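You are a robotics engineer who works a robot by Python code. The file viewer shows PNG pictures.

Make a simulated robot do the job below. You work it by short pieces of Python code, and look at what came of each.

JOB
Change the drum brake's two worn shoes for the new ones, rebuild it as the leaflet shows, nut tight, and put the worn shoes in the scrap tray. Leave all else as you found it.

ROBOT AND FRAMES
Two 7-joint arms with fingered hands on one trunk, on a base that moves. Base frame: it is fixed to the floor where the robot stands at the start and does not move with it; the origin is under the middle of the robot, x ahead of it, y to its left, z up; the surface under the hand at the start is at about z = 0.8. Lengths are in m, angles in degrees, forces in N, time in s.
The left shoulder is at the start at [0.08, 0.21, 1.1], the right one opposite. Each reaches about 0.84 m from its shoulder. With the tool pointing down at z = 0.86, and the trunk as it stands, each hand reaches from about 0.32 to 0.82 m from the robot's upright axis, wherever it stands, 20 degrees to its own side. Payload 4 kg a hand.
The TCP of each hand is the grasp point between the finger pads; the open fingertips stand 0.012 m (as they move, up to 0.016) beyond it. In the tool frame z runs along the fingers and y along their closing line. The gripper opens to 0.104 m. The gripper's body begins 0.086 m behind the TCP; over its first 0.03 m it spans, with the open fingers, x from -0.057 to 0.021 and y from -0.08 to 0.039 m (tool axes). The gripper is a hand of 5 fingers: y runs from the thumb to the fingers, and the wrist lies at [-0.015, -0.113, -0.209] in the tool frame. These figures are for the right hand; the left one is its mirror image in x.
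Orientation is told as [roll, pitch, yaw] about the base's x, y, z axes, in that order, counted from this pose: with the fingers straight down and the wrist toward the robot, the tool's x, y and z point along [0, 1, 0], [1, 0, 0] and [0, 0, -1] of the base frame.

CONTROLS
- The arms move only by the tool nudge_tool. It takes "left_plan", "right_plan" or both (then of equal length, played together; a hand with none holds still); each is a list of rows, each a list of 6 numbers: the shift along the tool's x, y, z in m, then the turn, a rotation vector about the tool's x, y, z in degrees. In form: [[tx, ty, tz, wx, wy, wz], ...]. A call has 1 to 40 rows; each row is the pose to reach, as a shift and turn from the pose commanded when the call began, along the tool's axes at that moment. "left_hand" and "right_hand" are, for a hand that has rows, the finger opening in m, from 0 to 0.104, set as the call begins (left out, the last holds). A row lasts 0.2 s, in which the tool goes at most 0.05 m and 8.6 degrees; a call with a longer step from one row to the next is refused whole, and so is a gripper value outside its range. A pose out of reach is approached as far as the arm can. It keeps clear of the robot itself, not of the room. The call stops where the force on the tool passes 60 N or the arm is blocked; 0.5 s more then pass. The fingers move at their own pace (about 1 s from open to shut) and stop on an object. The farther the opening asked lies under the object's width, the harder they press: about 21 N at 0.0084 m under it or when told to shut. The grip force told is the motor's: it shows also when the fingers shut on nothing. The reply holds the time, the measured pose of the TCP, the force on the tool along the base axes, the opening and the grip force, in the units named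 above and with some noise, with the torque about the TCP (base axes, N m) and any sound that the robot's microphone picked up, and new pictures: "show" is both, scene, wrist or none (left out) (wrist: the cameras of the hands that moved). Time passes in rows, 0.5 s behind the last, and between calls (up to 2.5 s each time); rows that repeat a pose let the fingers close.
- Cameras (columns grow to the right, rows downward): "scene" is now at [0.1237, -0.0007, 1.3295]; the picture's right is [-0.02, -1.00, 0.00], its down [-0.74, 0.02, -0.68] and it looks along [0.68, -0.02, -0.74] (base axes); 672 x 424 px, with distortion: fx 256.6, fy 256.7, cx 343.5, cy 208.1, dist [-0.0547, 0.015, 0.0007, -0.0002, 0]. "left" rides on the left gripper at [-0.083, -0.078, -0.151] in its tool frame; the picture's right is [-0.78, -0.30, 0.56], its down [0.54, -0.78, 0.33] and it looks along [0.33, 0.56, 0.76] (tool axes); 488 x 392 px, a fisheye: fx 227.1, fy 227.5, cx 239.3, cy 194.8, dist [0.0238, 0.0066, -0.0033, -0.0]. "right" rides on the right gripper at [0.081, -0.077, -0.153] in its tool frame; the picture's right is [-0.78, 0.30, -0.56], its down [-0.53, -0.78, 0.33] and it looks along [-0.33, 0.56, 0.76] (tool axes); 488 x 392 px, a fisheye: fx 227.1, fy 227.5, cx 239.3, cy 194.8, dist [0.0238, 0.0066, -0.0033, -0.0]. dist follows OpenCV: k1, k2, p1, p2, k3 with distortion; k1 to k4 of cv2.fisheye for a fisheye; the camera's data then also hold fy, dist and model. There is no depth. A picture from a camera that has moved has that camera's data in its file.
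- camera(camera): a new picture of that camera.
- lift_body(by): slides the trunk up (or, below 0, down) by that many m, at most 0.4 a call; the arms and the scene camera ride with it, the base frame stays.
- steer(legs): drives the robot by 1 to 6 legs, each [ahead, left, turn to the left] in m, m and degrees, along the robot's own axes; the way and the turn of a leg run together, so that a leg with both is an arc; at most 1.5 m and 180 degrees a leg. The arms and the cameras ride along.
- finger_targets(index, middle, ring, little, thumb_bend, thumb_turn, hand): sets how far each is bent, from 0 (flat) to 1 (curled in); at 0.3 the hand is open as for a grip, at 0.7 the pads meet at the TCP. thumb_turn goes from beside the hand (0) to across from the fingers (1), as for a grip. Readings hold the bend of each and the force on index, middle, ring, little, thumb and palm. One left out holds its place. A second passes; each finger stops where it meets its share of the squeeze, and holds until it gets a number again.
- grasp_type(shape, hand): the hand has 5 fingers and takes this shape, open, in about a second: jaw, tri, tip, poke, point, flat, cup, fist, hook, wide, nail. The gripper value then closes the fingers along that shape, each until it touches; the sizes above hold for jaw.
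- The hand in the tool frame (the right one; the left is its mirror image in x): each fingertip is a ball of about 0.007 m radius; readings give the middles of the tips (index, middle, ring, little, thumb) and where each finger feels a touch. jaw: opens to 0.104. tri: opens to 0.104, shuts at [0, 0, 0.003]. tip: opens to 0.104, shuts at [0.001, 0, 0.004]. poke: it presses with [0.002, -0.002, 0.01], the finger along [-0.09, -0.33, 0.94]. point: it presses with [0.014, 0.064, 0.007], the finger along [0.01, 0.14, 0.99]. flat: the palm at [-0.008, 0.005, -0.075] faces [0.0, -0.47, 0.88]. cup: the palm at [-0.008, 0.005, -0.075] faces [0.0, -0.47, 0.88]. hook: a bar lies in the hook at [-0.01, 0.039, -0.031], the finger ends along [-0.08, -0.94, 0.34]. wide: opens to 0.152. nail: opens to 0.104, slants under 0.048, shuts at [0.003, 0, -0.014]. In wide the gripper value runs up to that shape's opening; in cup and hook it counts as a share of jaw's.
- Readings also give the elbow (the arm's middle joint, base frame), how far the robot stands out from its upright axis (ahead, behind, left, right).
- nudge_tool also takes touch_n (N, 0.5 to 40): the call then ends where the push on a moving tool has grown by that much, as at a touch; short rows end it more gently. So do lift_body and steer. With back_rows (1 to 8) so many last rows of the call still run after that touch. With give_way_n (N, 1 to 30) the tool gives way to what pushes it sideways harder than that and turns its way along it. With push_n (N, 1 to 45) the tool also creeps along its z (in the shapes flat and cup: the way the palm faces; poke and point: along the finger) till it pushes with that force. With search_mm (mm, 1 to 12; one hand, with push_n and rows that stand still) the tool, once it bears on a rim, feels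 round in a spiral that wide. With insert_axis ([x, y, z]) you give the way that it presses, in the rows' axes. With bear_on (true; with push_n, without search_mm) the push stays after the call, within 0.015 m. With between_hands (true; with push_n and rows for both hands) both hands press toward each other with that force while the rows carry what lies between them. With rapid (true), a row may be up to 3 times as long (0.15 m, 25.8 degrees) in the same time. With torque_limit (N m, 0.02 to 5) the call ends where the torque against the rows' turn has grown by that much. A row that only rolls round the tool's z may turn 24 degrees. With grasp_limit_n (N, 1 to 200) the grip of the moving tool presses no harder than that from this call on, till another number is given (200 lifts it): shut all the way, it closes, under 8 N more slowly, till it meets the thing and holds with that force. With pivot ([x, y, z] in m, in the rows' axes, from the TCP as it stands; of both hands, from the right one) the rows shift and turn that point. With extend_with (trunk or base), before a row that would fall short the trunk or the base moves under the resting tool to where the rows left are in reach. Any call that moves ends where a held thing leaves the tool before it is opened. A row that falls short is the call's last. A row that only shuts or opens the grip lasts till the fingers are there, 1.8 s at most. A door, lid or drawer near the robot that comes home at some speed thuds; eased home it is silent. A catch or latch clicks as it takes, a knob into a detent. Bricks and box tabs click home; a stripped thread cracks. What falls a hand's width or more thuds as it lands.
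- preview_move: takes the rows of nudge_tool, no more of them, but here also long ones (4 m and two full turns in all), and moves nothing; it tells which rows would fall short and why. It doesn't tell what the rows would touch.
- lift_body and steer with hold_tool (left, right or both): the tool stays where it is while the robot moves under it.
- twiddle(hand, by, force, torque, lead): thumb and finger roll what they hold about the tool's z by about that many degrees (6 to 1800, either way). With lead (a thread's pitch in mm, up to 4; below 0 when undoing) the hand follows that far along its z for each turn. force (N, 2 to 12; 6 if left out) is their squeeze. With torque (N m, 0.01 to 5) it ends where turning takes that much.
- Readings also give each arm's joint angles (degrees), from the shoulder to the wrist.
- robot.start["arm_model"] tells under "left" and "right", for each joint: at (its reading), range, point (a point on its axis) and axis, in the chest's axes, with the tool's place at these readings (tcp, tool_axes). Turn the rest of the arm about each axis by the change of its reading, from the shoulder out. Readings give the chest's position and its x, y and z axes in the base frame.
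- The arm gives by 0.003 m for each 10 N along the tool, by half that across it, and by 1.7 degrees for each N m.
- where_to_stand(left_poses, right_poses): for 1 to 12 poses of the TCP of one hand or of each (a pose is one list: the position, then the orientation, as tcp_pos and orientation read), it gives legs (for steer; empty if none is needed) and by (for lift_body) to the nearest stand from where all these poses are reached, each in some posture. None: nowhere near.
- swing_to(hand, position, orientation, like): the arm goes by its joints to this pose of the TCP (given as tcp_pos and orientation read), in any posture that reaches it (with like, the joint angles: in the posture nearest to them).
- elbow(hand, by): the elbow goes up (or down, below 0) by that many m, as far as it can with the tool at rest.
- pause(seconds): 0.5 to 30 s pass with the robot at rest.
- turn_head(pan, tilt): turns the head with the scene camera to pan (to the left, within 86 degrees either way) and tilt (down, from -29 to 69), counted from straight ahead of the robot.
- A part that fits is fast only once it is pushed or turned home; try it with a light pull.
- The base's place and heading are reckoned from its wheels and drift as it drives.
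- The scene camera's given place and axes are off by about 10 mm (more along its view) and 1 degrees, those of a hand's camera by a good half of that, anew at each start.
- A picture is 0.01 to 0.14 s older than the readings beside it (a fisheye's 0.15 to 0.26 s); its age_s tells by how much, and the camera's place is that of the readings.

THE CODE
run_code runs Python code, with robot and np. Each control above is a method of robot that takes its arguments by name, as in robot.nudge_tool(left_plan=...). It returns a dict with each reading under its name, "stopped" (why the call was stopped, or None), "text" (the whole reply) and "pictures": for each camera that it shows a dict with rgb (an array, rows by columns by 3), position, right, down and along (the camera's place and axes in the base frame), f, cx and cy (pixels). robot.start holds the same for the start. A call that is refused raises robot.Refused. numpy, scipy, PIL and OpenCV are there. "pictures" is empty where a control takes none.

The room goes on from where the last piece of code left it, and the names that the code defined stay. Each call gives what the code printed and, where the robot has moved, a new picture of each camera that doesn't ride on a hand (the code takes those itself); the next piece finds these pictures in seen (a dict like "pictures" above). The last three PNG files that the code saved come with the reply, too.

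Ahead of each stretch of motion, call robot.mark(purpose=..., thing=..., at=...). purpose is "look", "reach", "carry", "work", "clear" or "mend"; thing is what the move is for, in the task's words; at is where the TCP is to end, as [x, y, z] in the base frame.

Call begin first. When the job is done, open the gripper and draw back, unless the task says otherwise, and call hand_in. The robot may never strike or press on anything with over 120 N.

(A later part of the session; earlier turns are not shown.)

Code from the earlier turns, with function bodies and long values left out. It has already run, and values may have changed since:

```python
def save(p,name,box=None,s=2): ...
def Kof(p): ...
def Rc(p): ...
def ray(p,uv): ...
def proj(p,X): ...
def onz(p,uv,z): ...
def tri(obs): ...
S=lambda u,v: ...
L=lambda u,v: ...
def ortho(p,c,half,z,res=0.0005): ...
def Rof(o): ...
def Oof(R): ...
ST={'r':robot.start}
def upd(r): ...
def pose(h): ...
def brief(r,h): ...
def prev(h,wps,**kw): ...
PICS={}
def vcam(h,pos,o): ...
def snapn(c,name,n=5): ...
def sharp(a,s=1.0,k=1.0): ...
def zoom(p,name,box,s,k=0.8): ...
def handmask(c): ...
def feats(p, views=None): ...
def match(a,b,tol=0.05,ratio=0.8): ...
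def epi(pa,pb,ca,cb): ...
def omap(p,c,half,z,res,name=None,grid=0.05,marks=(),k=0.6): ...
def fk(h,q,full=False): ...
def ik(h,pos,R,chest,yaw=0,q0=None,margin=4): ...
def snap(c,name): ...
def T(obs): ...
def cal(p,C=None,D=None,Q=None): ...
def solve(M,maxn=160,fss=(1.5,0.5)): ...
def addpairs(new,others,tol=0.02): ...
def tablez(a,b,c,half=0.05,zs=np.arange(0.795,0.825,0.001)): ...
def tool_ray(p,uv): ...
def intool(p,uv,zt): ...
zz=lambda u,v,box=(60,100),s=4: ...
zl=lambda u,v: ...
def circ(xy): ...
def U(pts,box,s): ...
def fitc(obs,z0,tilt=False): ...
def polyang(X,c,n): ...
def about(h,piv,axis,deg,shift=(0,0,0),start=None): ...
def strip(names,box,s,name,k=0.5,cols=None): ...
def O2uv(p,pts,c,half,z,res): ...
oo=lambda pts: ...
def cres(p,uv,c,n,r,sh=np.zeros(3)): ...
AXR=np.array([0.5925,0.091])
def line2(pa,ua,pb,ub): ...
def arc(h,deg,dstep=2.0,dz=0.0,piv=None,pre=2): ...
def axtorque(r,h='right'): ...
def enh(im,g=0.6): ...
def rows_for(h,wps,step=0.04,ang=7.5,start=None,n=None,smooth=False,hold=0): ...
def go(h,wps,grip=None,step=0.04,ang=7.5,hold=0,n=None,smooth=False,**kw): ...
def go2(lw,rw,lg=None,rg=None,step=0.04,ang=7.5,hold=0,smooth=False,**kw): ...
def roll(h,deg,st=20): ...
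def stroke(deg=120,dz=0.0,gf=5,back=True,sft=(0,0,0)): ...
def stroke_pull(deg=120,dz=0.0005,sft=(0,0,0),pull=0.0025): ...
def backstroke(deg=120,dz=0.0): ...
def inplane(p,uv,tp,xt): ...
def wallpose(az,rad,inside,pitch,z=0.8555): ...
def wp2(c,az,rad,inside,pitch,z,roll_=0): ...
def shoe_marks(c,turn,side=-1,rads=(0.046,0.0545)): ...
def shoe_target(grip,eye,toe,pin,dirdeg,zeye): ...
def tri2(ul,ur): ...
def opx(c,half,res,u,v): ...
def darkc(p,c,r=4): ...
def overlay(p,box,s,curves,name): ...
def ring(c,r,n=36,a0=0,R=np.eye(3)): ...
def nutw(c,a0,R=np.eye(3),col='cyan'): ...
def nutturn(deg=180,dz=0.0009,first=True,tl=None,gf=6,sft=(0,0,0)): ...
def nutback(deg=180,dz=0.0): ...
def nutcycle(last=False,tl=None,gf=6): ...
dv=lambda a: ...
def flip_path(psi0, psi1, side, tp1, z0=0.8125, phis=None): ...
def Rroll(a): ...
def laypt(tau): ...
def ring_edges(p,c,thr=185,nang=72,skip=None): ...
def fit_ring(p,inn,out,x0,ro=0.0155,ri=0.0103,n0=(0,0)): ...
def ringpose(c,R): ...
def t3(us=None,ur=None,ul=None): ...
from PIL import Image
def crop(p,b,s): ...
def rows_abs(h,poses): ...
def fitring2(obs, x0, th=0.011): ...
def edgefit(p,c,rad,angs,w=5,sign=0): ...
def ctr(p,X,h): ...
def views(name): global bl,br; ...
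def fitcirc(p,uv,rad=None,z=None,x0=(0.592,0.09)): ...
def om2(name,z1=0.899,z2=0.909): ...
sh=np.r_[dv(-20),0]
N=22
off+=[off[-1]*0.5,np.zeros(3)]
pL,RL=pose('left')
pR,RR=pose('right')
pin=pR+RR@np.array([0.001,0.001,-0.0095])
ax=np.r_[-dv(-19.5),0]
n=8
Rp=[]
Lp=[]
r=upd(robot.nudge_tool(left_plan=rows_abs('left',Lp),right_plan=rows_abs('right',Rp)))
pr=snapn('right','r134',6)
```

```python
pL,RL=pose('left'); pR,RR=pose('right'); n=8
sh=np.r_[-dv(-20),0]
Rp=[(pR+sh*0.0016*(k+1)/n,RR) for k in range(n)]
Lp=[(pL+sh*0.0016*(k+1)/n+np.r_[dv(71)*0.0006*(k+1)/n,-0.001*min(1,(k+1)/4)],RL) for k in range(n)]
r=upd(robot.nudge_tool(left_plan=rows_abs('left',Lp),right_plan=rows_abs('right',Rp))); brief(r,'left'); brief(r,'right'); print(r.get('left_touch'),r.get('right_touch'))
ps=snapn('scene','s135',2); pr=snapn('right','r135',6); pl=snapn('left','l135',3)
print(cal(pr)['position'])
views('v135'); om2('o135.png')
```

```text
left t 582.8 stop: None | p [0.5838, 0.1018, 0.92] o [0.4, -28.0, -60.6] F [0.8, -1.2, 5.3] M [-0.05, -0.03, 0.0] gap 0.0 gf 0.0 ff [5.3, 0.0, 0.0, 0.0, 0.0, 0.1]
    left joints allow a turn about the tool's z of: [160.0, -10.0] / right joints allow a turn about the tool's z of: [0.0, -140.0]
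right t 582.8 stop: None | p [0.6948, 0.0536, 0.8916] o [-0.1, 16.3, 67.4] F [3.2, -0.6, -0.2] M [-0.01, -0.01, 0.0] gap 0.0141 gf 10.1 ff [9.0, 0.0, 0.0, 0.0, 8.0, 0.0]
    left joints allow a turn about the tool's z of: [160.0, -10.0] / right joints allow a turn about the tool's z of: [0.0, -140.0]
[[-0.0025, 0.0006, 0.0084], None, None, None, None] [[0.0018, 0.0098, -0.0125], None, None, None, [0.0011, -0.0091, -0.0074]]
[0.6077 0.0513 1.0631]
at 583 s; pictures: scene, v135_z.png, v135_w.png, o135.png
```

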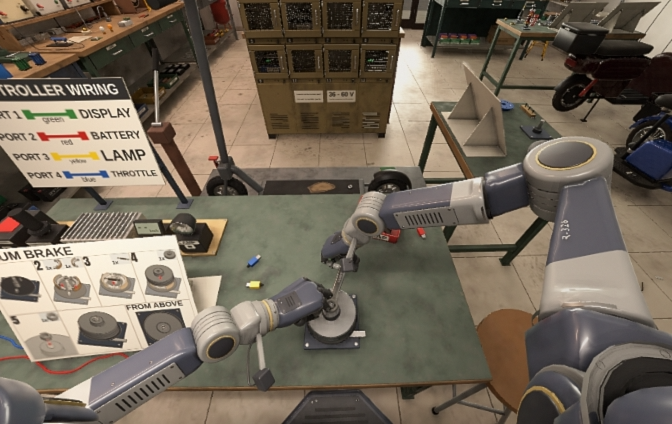

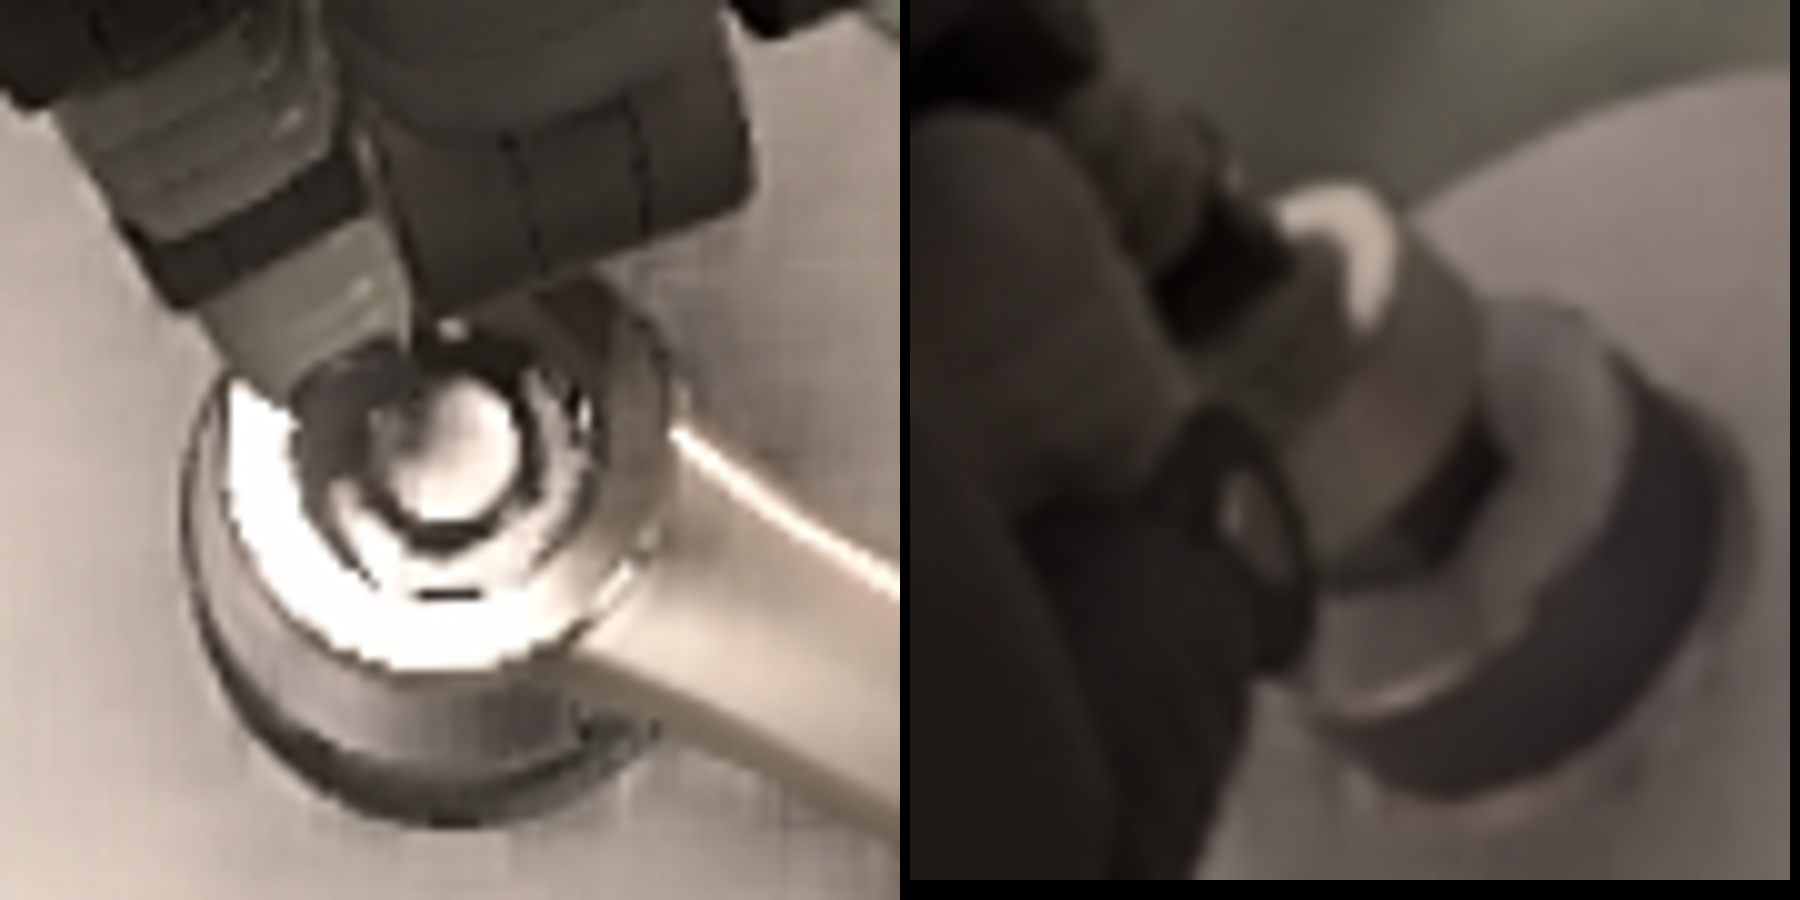

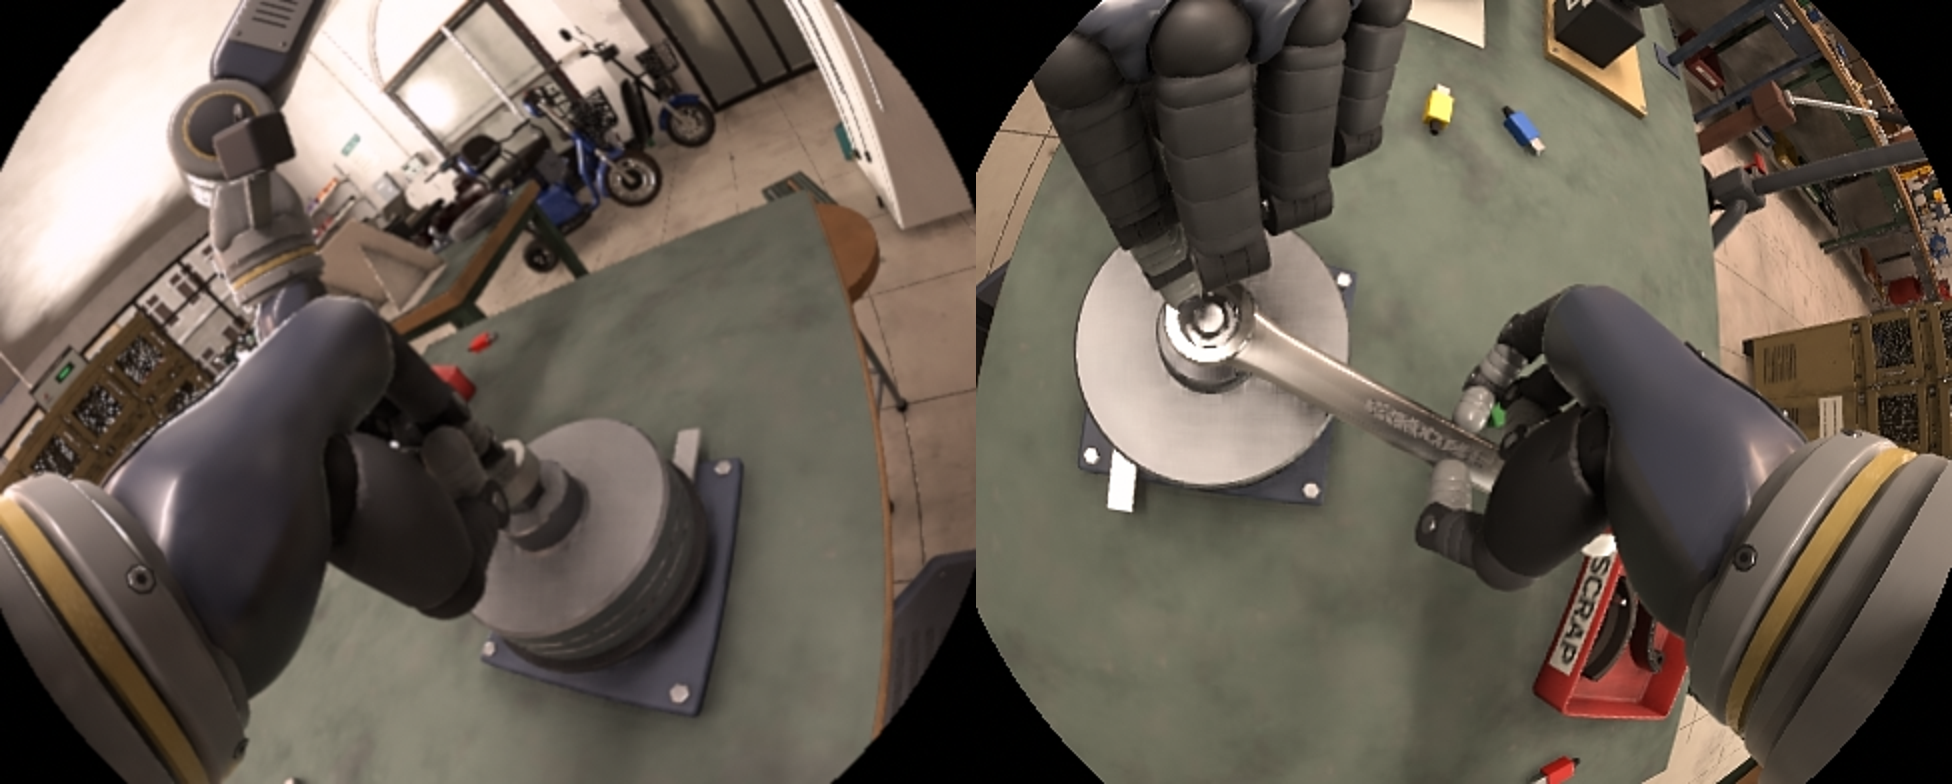

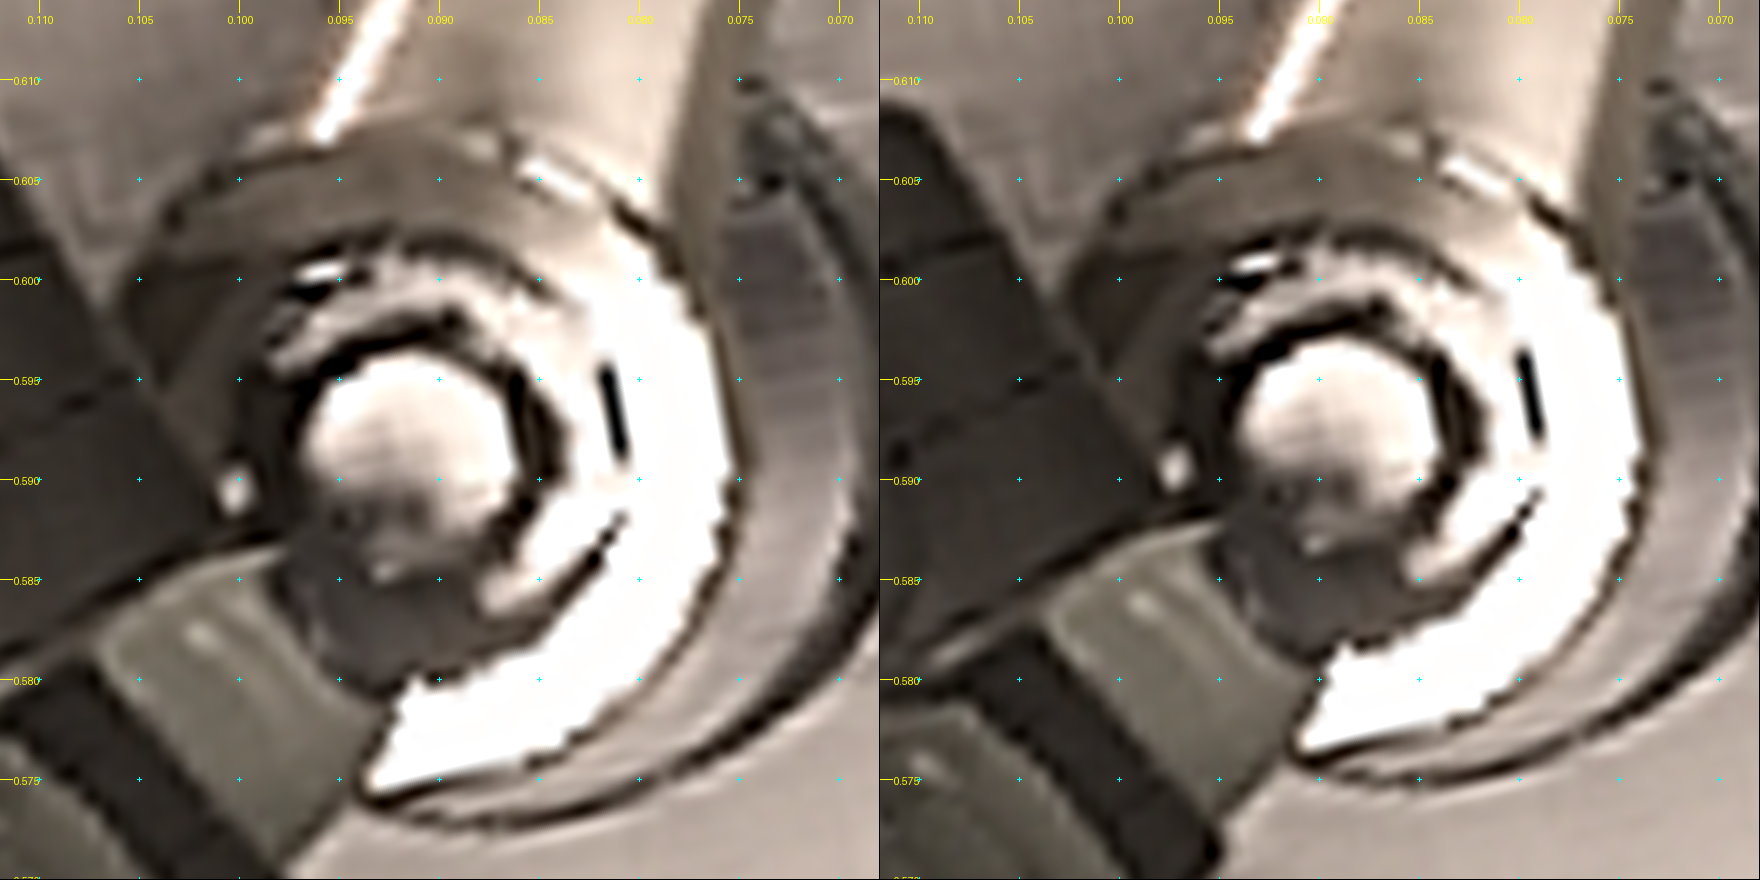

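```python
r=upd(robot.nudge_tool(left_plan=[[0]*6]*2,push_n=6,bear_on=True)); brief(r,'left')
AX=np.array([0.5925,0.091,0.9])
pR,RR=pose('right')
Rp=[about('right',AX,(0,0,1),0.7*(k+1),shift=np.r_[dv(-20)*0.0005,0],start=(pR,RR)) for k in range(6)]
r=upd(robot.nudge_tool(right_plan=rows_abs('right',Rp),touch_n=5)); brief(r,'left'); brief(r,'right'); print(r.get('left_touch'),r.get('right_touch'))
ps=snapn('scene','s136',2); pr=snapn('right','r136',6); pl=snapn('left','l136',3)
print(cal(pr)['position'])
views('v136'); om2('o136.png')
```

```text
left t 583.7 stop: None | p [0.5836, 0.1019, 0.9198] o [0.4, -28.0, -60.6] F [0.0, -0.4, 4.1] M [-0.03, -0.03, -0.04] gap 0.0 gf 0.1 ff [4.9, 0.0, 0.0, 0.0, 0.0, 0.0]
    left joints allow a turn about the tool's z of: [170.0, -10.0]
left t 585.4 stop: None | p [0.5831, 0.0998, 0.9192] o [0.3, -27.9, -60.6] F [0.1, -1.0, 6.5] M [-0.03, -0.01, -0.03] gap 0.0 gf 0.0 ff [6.0, 0.0, 0.0, 0.0, 0.0, 0.0]
    right joints allow a turn about the tool's z of: [10.0, -120.0]
right t 585.4 stop: None | p [0.6984, 0.0632, 0.8931] o [0.1, 16.4, 71.4] F [1.1, -1.3, -0.4] M [-0.01, 0.07, 0.06] gap 0.0142 gf 10.1 ff [8.8, 0.0, 0.0, 0.0, 8.4, 0.0]
    right joints allow a turn about the tool's z of: [10.0, -120.0]
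[[-0.0024, -0.0004, 0.008], None, None, None, None] [[0.0022, 0.0101, -0.0126], None, None, None, [0.0039, -0.0085, -0.007]]
[0.6124 0.0542 1.0649]
at 585 s; pictures: scene, v136_z.png, v136_w.png, o136.png
```

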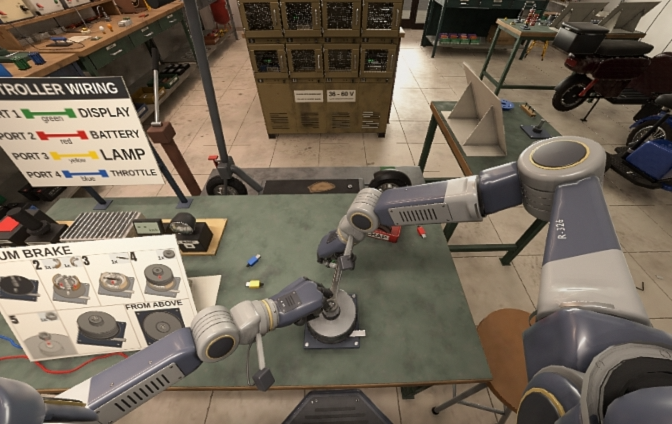

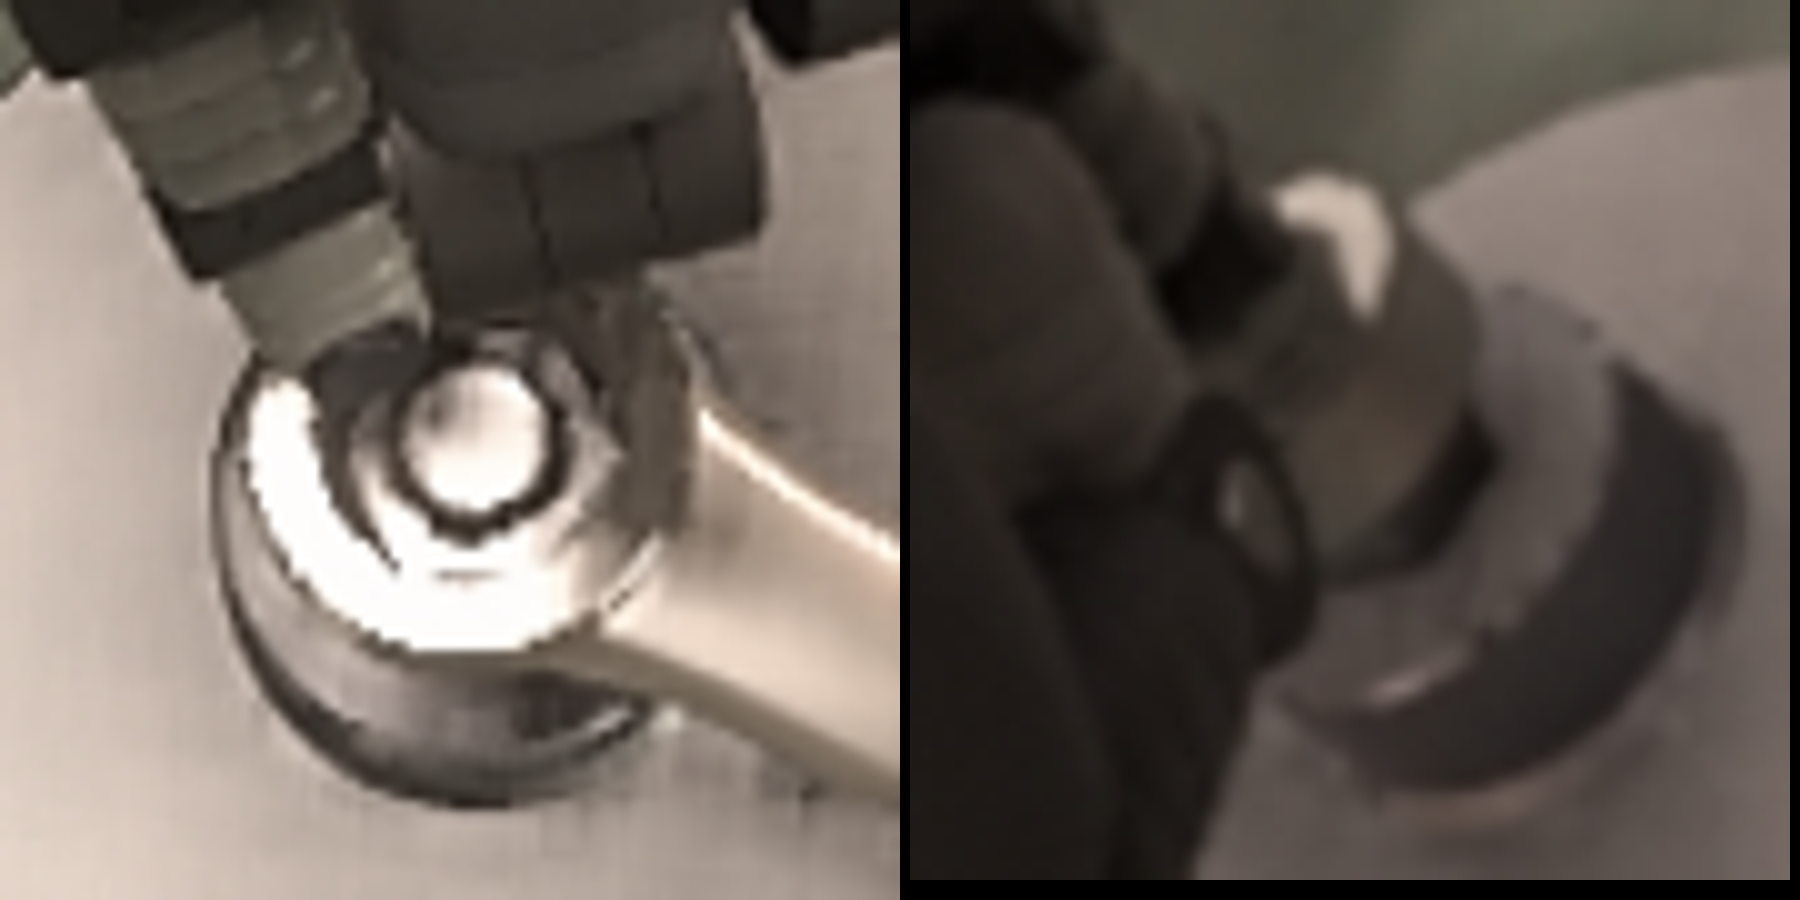

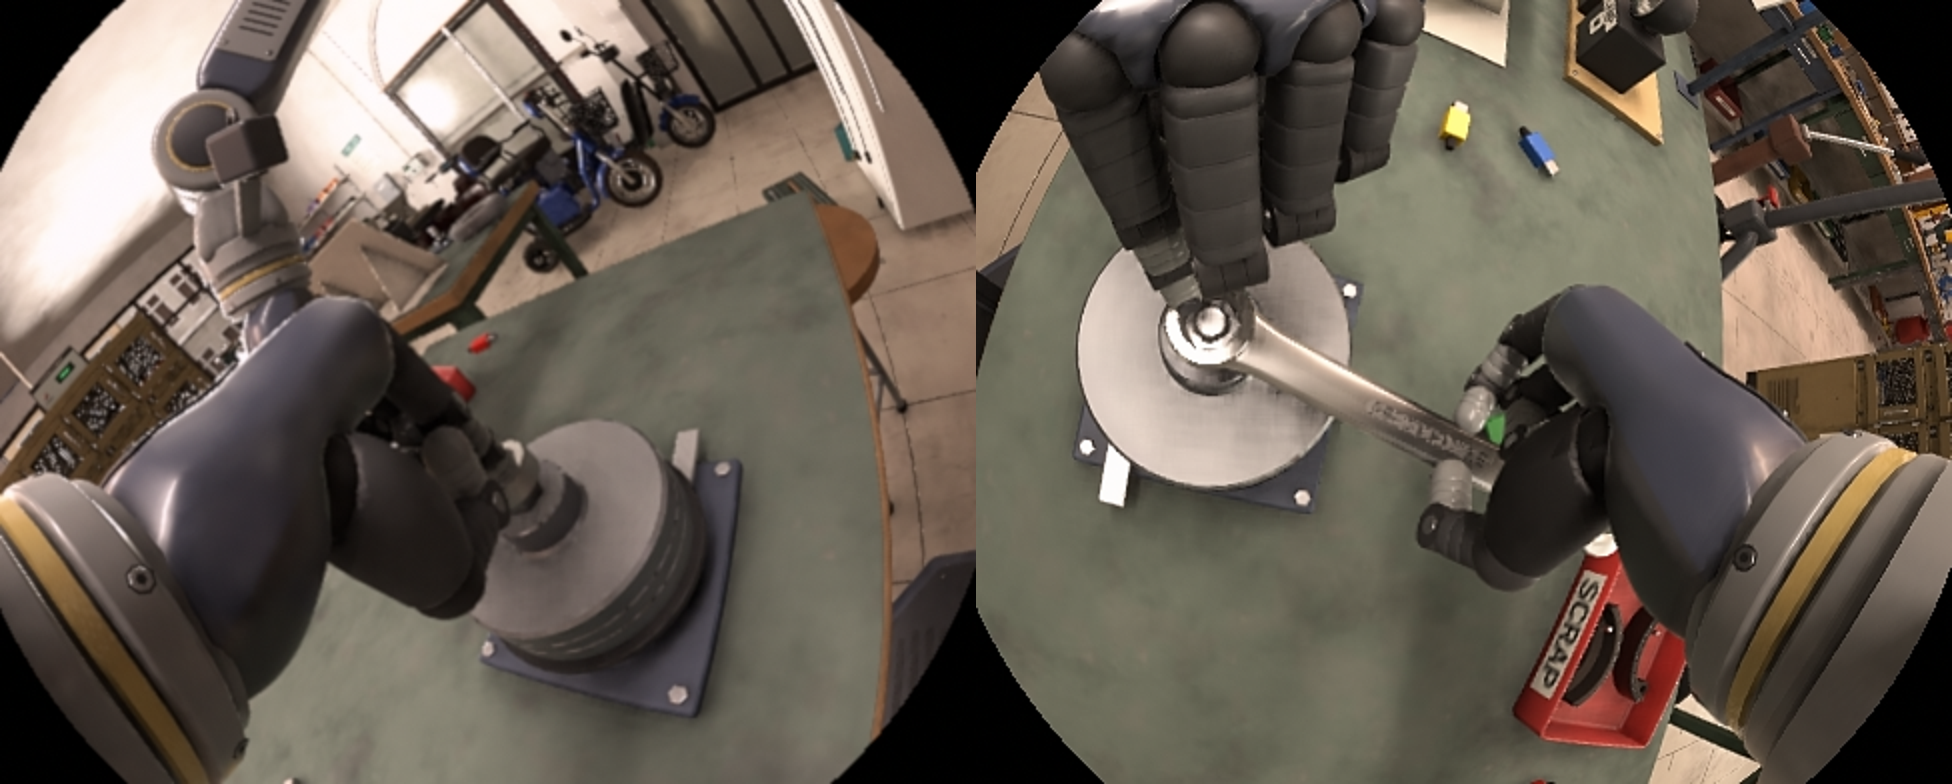

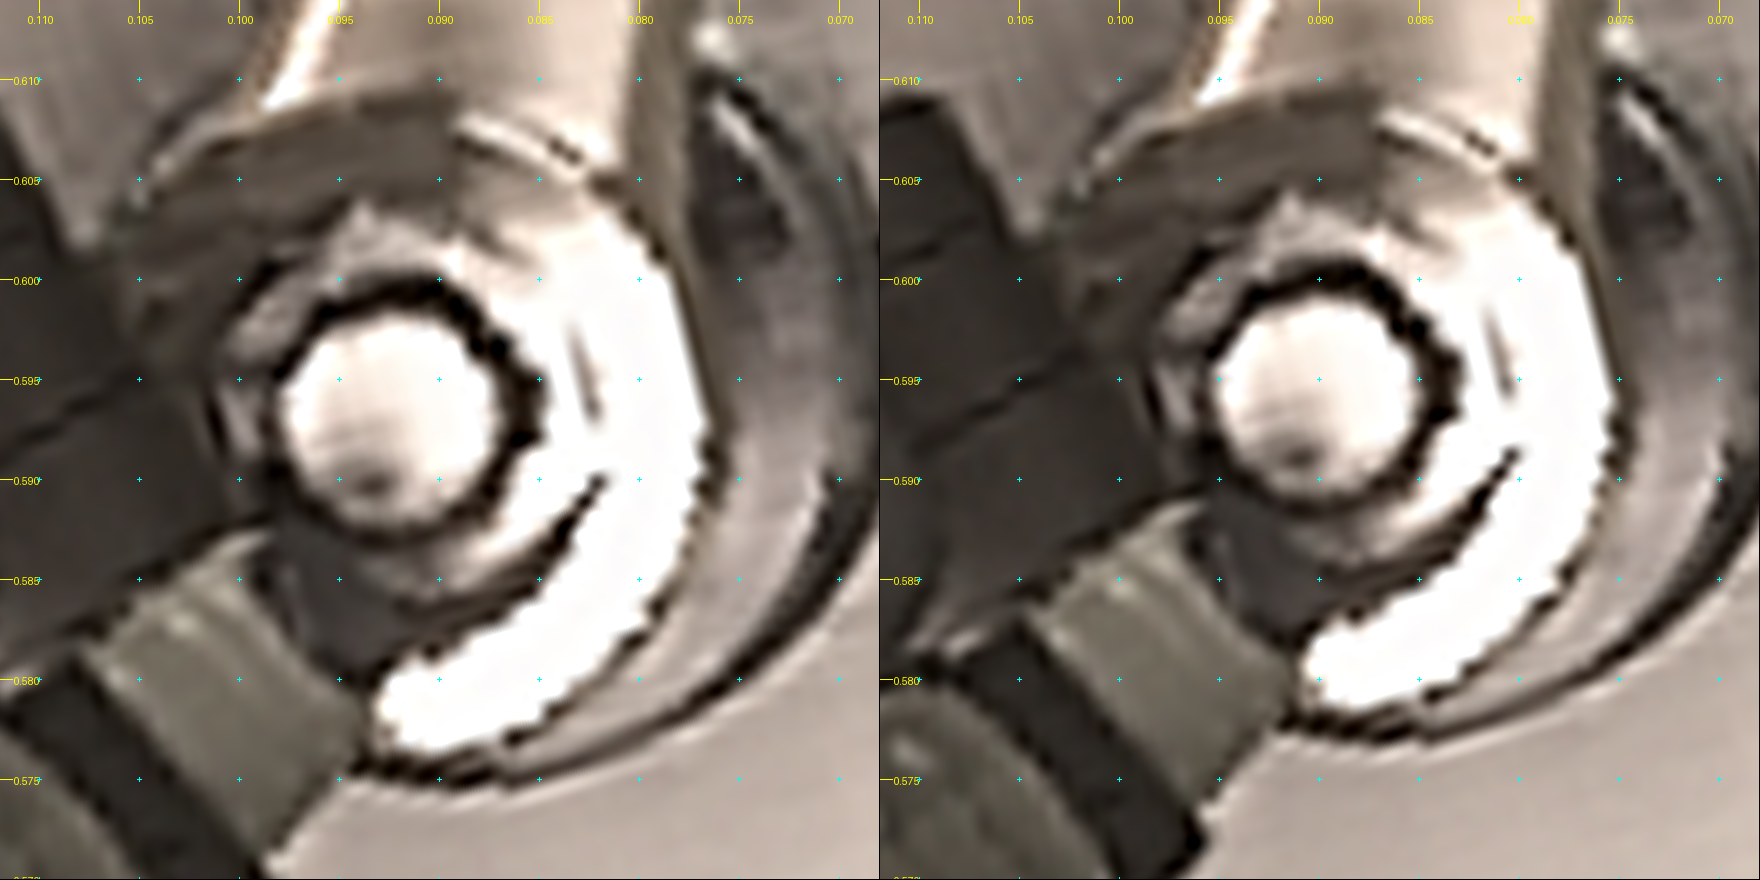

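```python
ks=[k for k in PICS if k[0]=='r']
for k in ks[:45]:
    print(k,np.round(PICS[k]['position'],3),end=' | ')
```

```text
right0 [ 0.504 -0.04   1.253] | right3 [0.717 0.018 1.323] | right4 [0.754 0.056 1.323] | right5 [0.822 0.264 1.052] | right6 [0.822 0.261 0.965] | right7 [0.824 0.263 0.966] | right8 [0.824 0.261 0.976] | right9 [0.818 0.26  0.986] | right10 [0.821 0.268 0.946] | right11 [0.818 0.267 0.965] | right12 [0.574 0.019 1.077] | right13 [0.548 0.037 1.058] | right14 [0.549 0.035 1.039] | right15 [0.542 0.046 1.041] | right16 [0.539 0.05  1.032] | right17 [0.539 0.05  1.032] | right18 [0.539 0.05  1.032] | right19 [0.541 0.05  1.032] | right20 [0.548 0.067 1.039] | right21 [0.548 0.065 1.038] | right22 [0.549 0.066 1.039] | right23 [0.549 0.066 1.039] | right24 [0.55  0.067 1.031] | right25 [0.557 0.005 1.045] | right26 [0.556 0.006 1.043] | right27 [0.557 0.007 1.044] | right28 [0.578 0.001 1.037] | right29 [ 0.601 -0.001  1.038] | right30 [ 0.601 -0.002  1.038] | right31 [ 0.603 -0.002  1.052] | right32 [ 0.616 -0.009  1.049] | right33 [ 0.618 -0.016  1.039] | right34 [ 0.632 -0.026  1.062] | right35 [ 0.632 -0.026  1.062] | right36 [ 0.634 -0.118  0.985] | right37 [ 0.631 -0.097  0.967] | right38 [ 0.565 -0.03   1.059] | right39 [ 0.564 -0.03   1.059] | right40 [ 0.563 -0.029  1.06 ] | right41 [ 0.563 -0.029  1.06 ] | right42 [ 0.564 -0.029  1.06 ] | right43 [ 0.562 -0.101  1.058] | rs1 [ 0.563 -0.101  1.059] | rs2 [ 0.563 -0.101  1.059] | rs3 [ 0.563 -0.101  1.059] |
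at 585 s; pictures: none, as the robot has not moved
```

```python
from PIL import ImageDraw
w=Image.new('RGB',(2000,1500))
for i,k in enumerate(range(12,24)):
    p=PICS['right%d'%k]; im=omap(p,(0.595,0.088),0.03,0.901,0.00012,grid=0.01,k=0.8); ImageDraw.Draw(im).text((400,470),str(k),fill='red'); w.paste(im,(500*(i%4),500*(i//4)))
w.save('first.png')
```

```text
at 585 s; pictures: first.png
```

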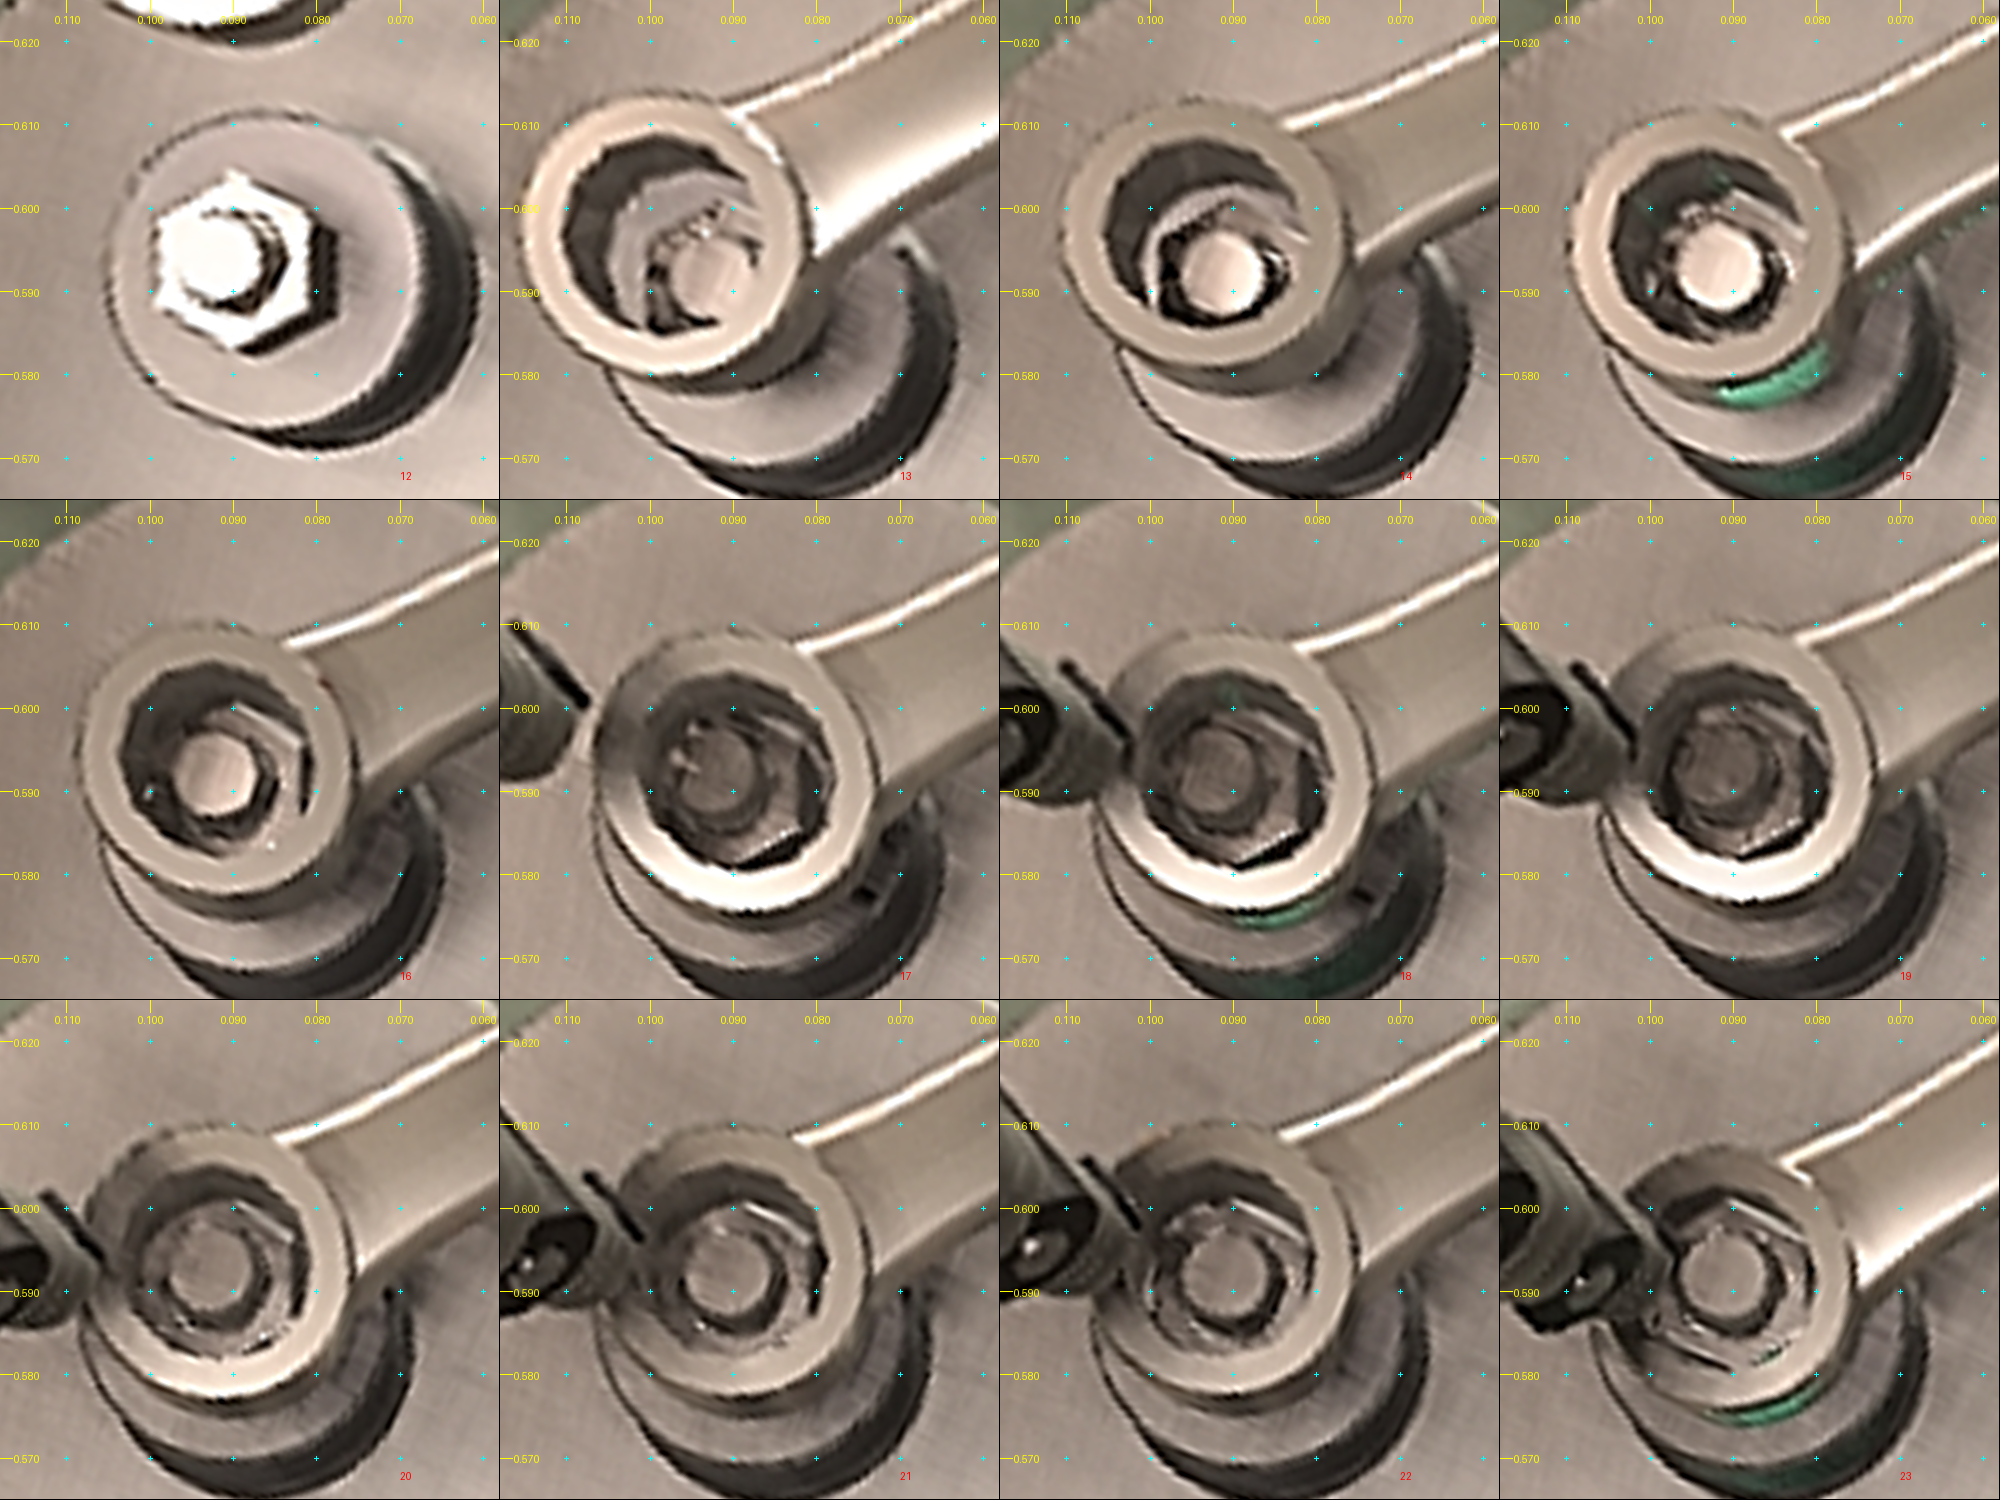

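```python
pR,RR=pose('right'); print(ST['r']['right_joint angles'])
for d in (26,-34):
    Rp=[about('right',AX,(0,0,1),d*(k+1)/6,start=(pR,RR)) for k in range(6)]
    print(d,Rp[-1][0],Oof(Rp[-1][1]),robot.preview_move(right_plan=rows_abs('right',Rp))['text'][:400])
    az=-15+d
    wps=Rp+[(np.r_[AXR+0.135*dv(az),0.89],Rof((0,0,az+90)))]+[(np.r_[AXR+0.135*dv(az-a),0.885],Rof((0,0,az+90-a))) for a in (10,20,30)]
    prev('right',wps)
print({k:(v['range']) for k,v in enumerate(robot.start['arm_model']['right']['joints'])} if 'joints' in robot.start['arm_model']['right'] else robot.start['arm_model']['right'])
```

```text
[19.9, 89.7, -120.4, 86.5, 94.6, -39.1, -7.3]
26 [0.6999 0.1124 0.8931] [ 0.1 16.4 97.4] every row is in reach
right fingertips at the last pose, as now bent (base frame): [[0.694, 0.129, 0.9], [0.705, 0.127, 0.947], [0.722, 0.13, 0.954], [0.734, 0.131, 0.959], [0.698, 0.103, 0.909]]
every row is in reach
right fingertips at the last pose, as now bent (base frame): [[0.721, 0.061, 0.896], [0.726, 0.042, 0.94], [0.742, 0.035, 0.947], [0.752, 0.029, 0.952], [0.713, 0.034, 0.897]]
-34 [0.6647 0.0087 0.8931] [ 0.1 16.4 37.4] every row is in reach
right fingertips at the last pose, as now bent (base frame): [[0.676, 0.021, 0.9], [0.68, 0.011, 0.947], [0.691, -0.003, 0.954], [0.698, -0.013, 0.959], [0.656, 0.004, 0.909]]
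every row is in reach
right fingertips at the last pose, as now bent (base frame): [[0.631, -0.036, 0.896], [0.617, -0.05, 0.94], [0.619, -0.067, 0.947], [0.619, -0.08, 0.952], [0.604, -0.043, 0.897]]
{'at': [-25.0, 82.36, 20.32, 77.52, -32.8, -115.5, -10.56], 'range': [[-107.0, 107.0], [-66.0, 124.0], [-147.0, 147.0], [2.0, 147.0], [-164.0, 164.0], [-115.0, 115.0], [-172.0, 172.0]], 'point': [[0.0766, -0.2112, 0.0701], [0.0768, -0.2112, 0.0001], [0.1577, -0.1734, -0.0116], [0.3412, -0.0802, -0.0574], [0.3675, -0.1055, 0.0336], [0.4583, -0.1394, 0.2131], [0.5007, -0.1394, 0.1574]], 'axis': [[0.0029, 0.0011, -1.0], [0.4227, -0.9063, 0.0003], [0.8986, 0.4191, -0.1298], [0.3556, -0.869, -0.3441], [0.4451, -0.1663, 0.8799], [-0.1463, -0.9829, -0.1117], [0.6057, 0.0003, -0.7957]], 'slides': [False, False, False, False, False, False, False], 'tcp': [0.5728, -0.1243, 0.0044], 'tool_axes': [[0.0005, 1.0, 0.0007], [1.0, -0.0005, 0.0049], [0.0049, 0.0007, -1.0]]}
at 585 s; pictures: scene
```

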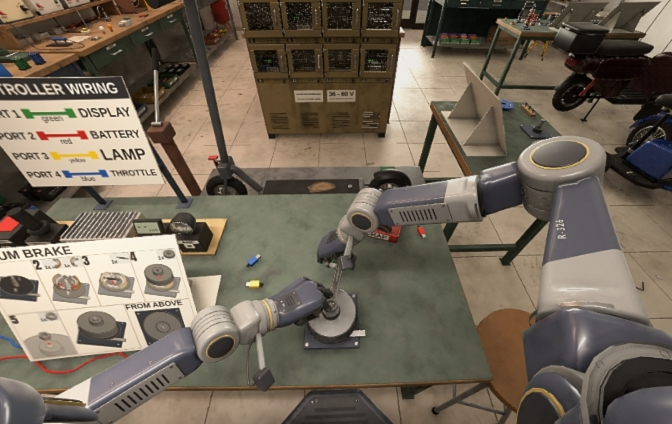

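```python
CAMT=np.array([0.081,-0.077,-0.153])
def tcp_pic(p,R): return np.array(p['position'])-R@CAMT
pL,RL=pose('left'); pR,RR=pose('right')
piv=pR+(np.array([0.5935,0.0920,0.9])-tcp_pic(PICS['r136'],RR)); print(piv,tcp_pic(PICS['r136'],RR))
pin=pR+RR@np.array([0.001,0.001,-0.0095])
p1,R1=about('right',pin,np.r_[-dv(-15.5),0],2.5,shift=(0,0,0.0008),start=(pR,RR))
n=9
Rp=[(pR,RR)]+[about('right',piv,(0,0,1),-33.5*f,start=(p1,R1)) for f in np.array([0.03,0.12,0.26,0.42,0.58,0.74,0.88,0.97,1.0])]
Lp=[(pL+[0,0,0.006],RL)]+[(pL+np.array([0.0033,0.0035,0.006])*(k+1)/n+[0,0,0.006],RL) for k in range(n)]
robot.mark(purpose='mend',thing='spanner ring onto the nut',at=[float(v) for v in Rp[-1][0]])
r=upd(robot.nudge_tool(left_plan=rows_abs('left',Lp),right_plan=rows_abs('right',Rp))); brief(r,'left'); brief(r,'right'); print(r.get('left_touch'),r.get('right_touch'))
ps=snapn('scene','s137',2); pr=snapn('right','r137',8); pl=snapn('left','l137',3)
print(cal(pr)['position'])
views('v137'); om2('o137.png')
```

```text
[0.5938 0.0906 0.9004] [0.6981 0.0646 0.8927]
left t 587.8 stop: None | p [0.5872, 0.1062, 0.9297] o [0.1, -27.6, -60.5] F [0.1, 1.1, -0.8] M [0.03, -0.01, 0.01] gap 0.0 gf 0.1 ff [0.0, 0.1, 0.0, 0.0, 0.1, 0.1]
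    left joints allow a turn about the tool's z of: [140.0, -10.0] / right joints allow a turn about the tool's z of: [160.0, -10.0]
right t 587.8 stop: None | p [0.6637, 0.0083, 0.8927] o [-0.3, 19.0, 38.0] F [0.5, 0.6, -1.1] M [-0.06, -0.03, 0.02] gap 0.0142 gf 10.1 ff [8.8, 0.0, 0.0, 0.0, 7.4, 0.1]
    left joints allow a turn about the tool's z of: [140.0, -10.0] / right joints allow a turn about the tool's z of: [160.0, -10.0]
None [[0.002, 0.0093, -0.0125], None, None, None, [-0.0006, -0.0096, -0.0068]]
[0.5934 0.0524 1.0656]
at 588 s; pictures: scene, v137_z.png, v137_w.png, o137.png
```

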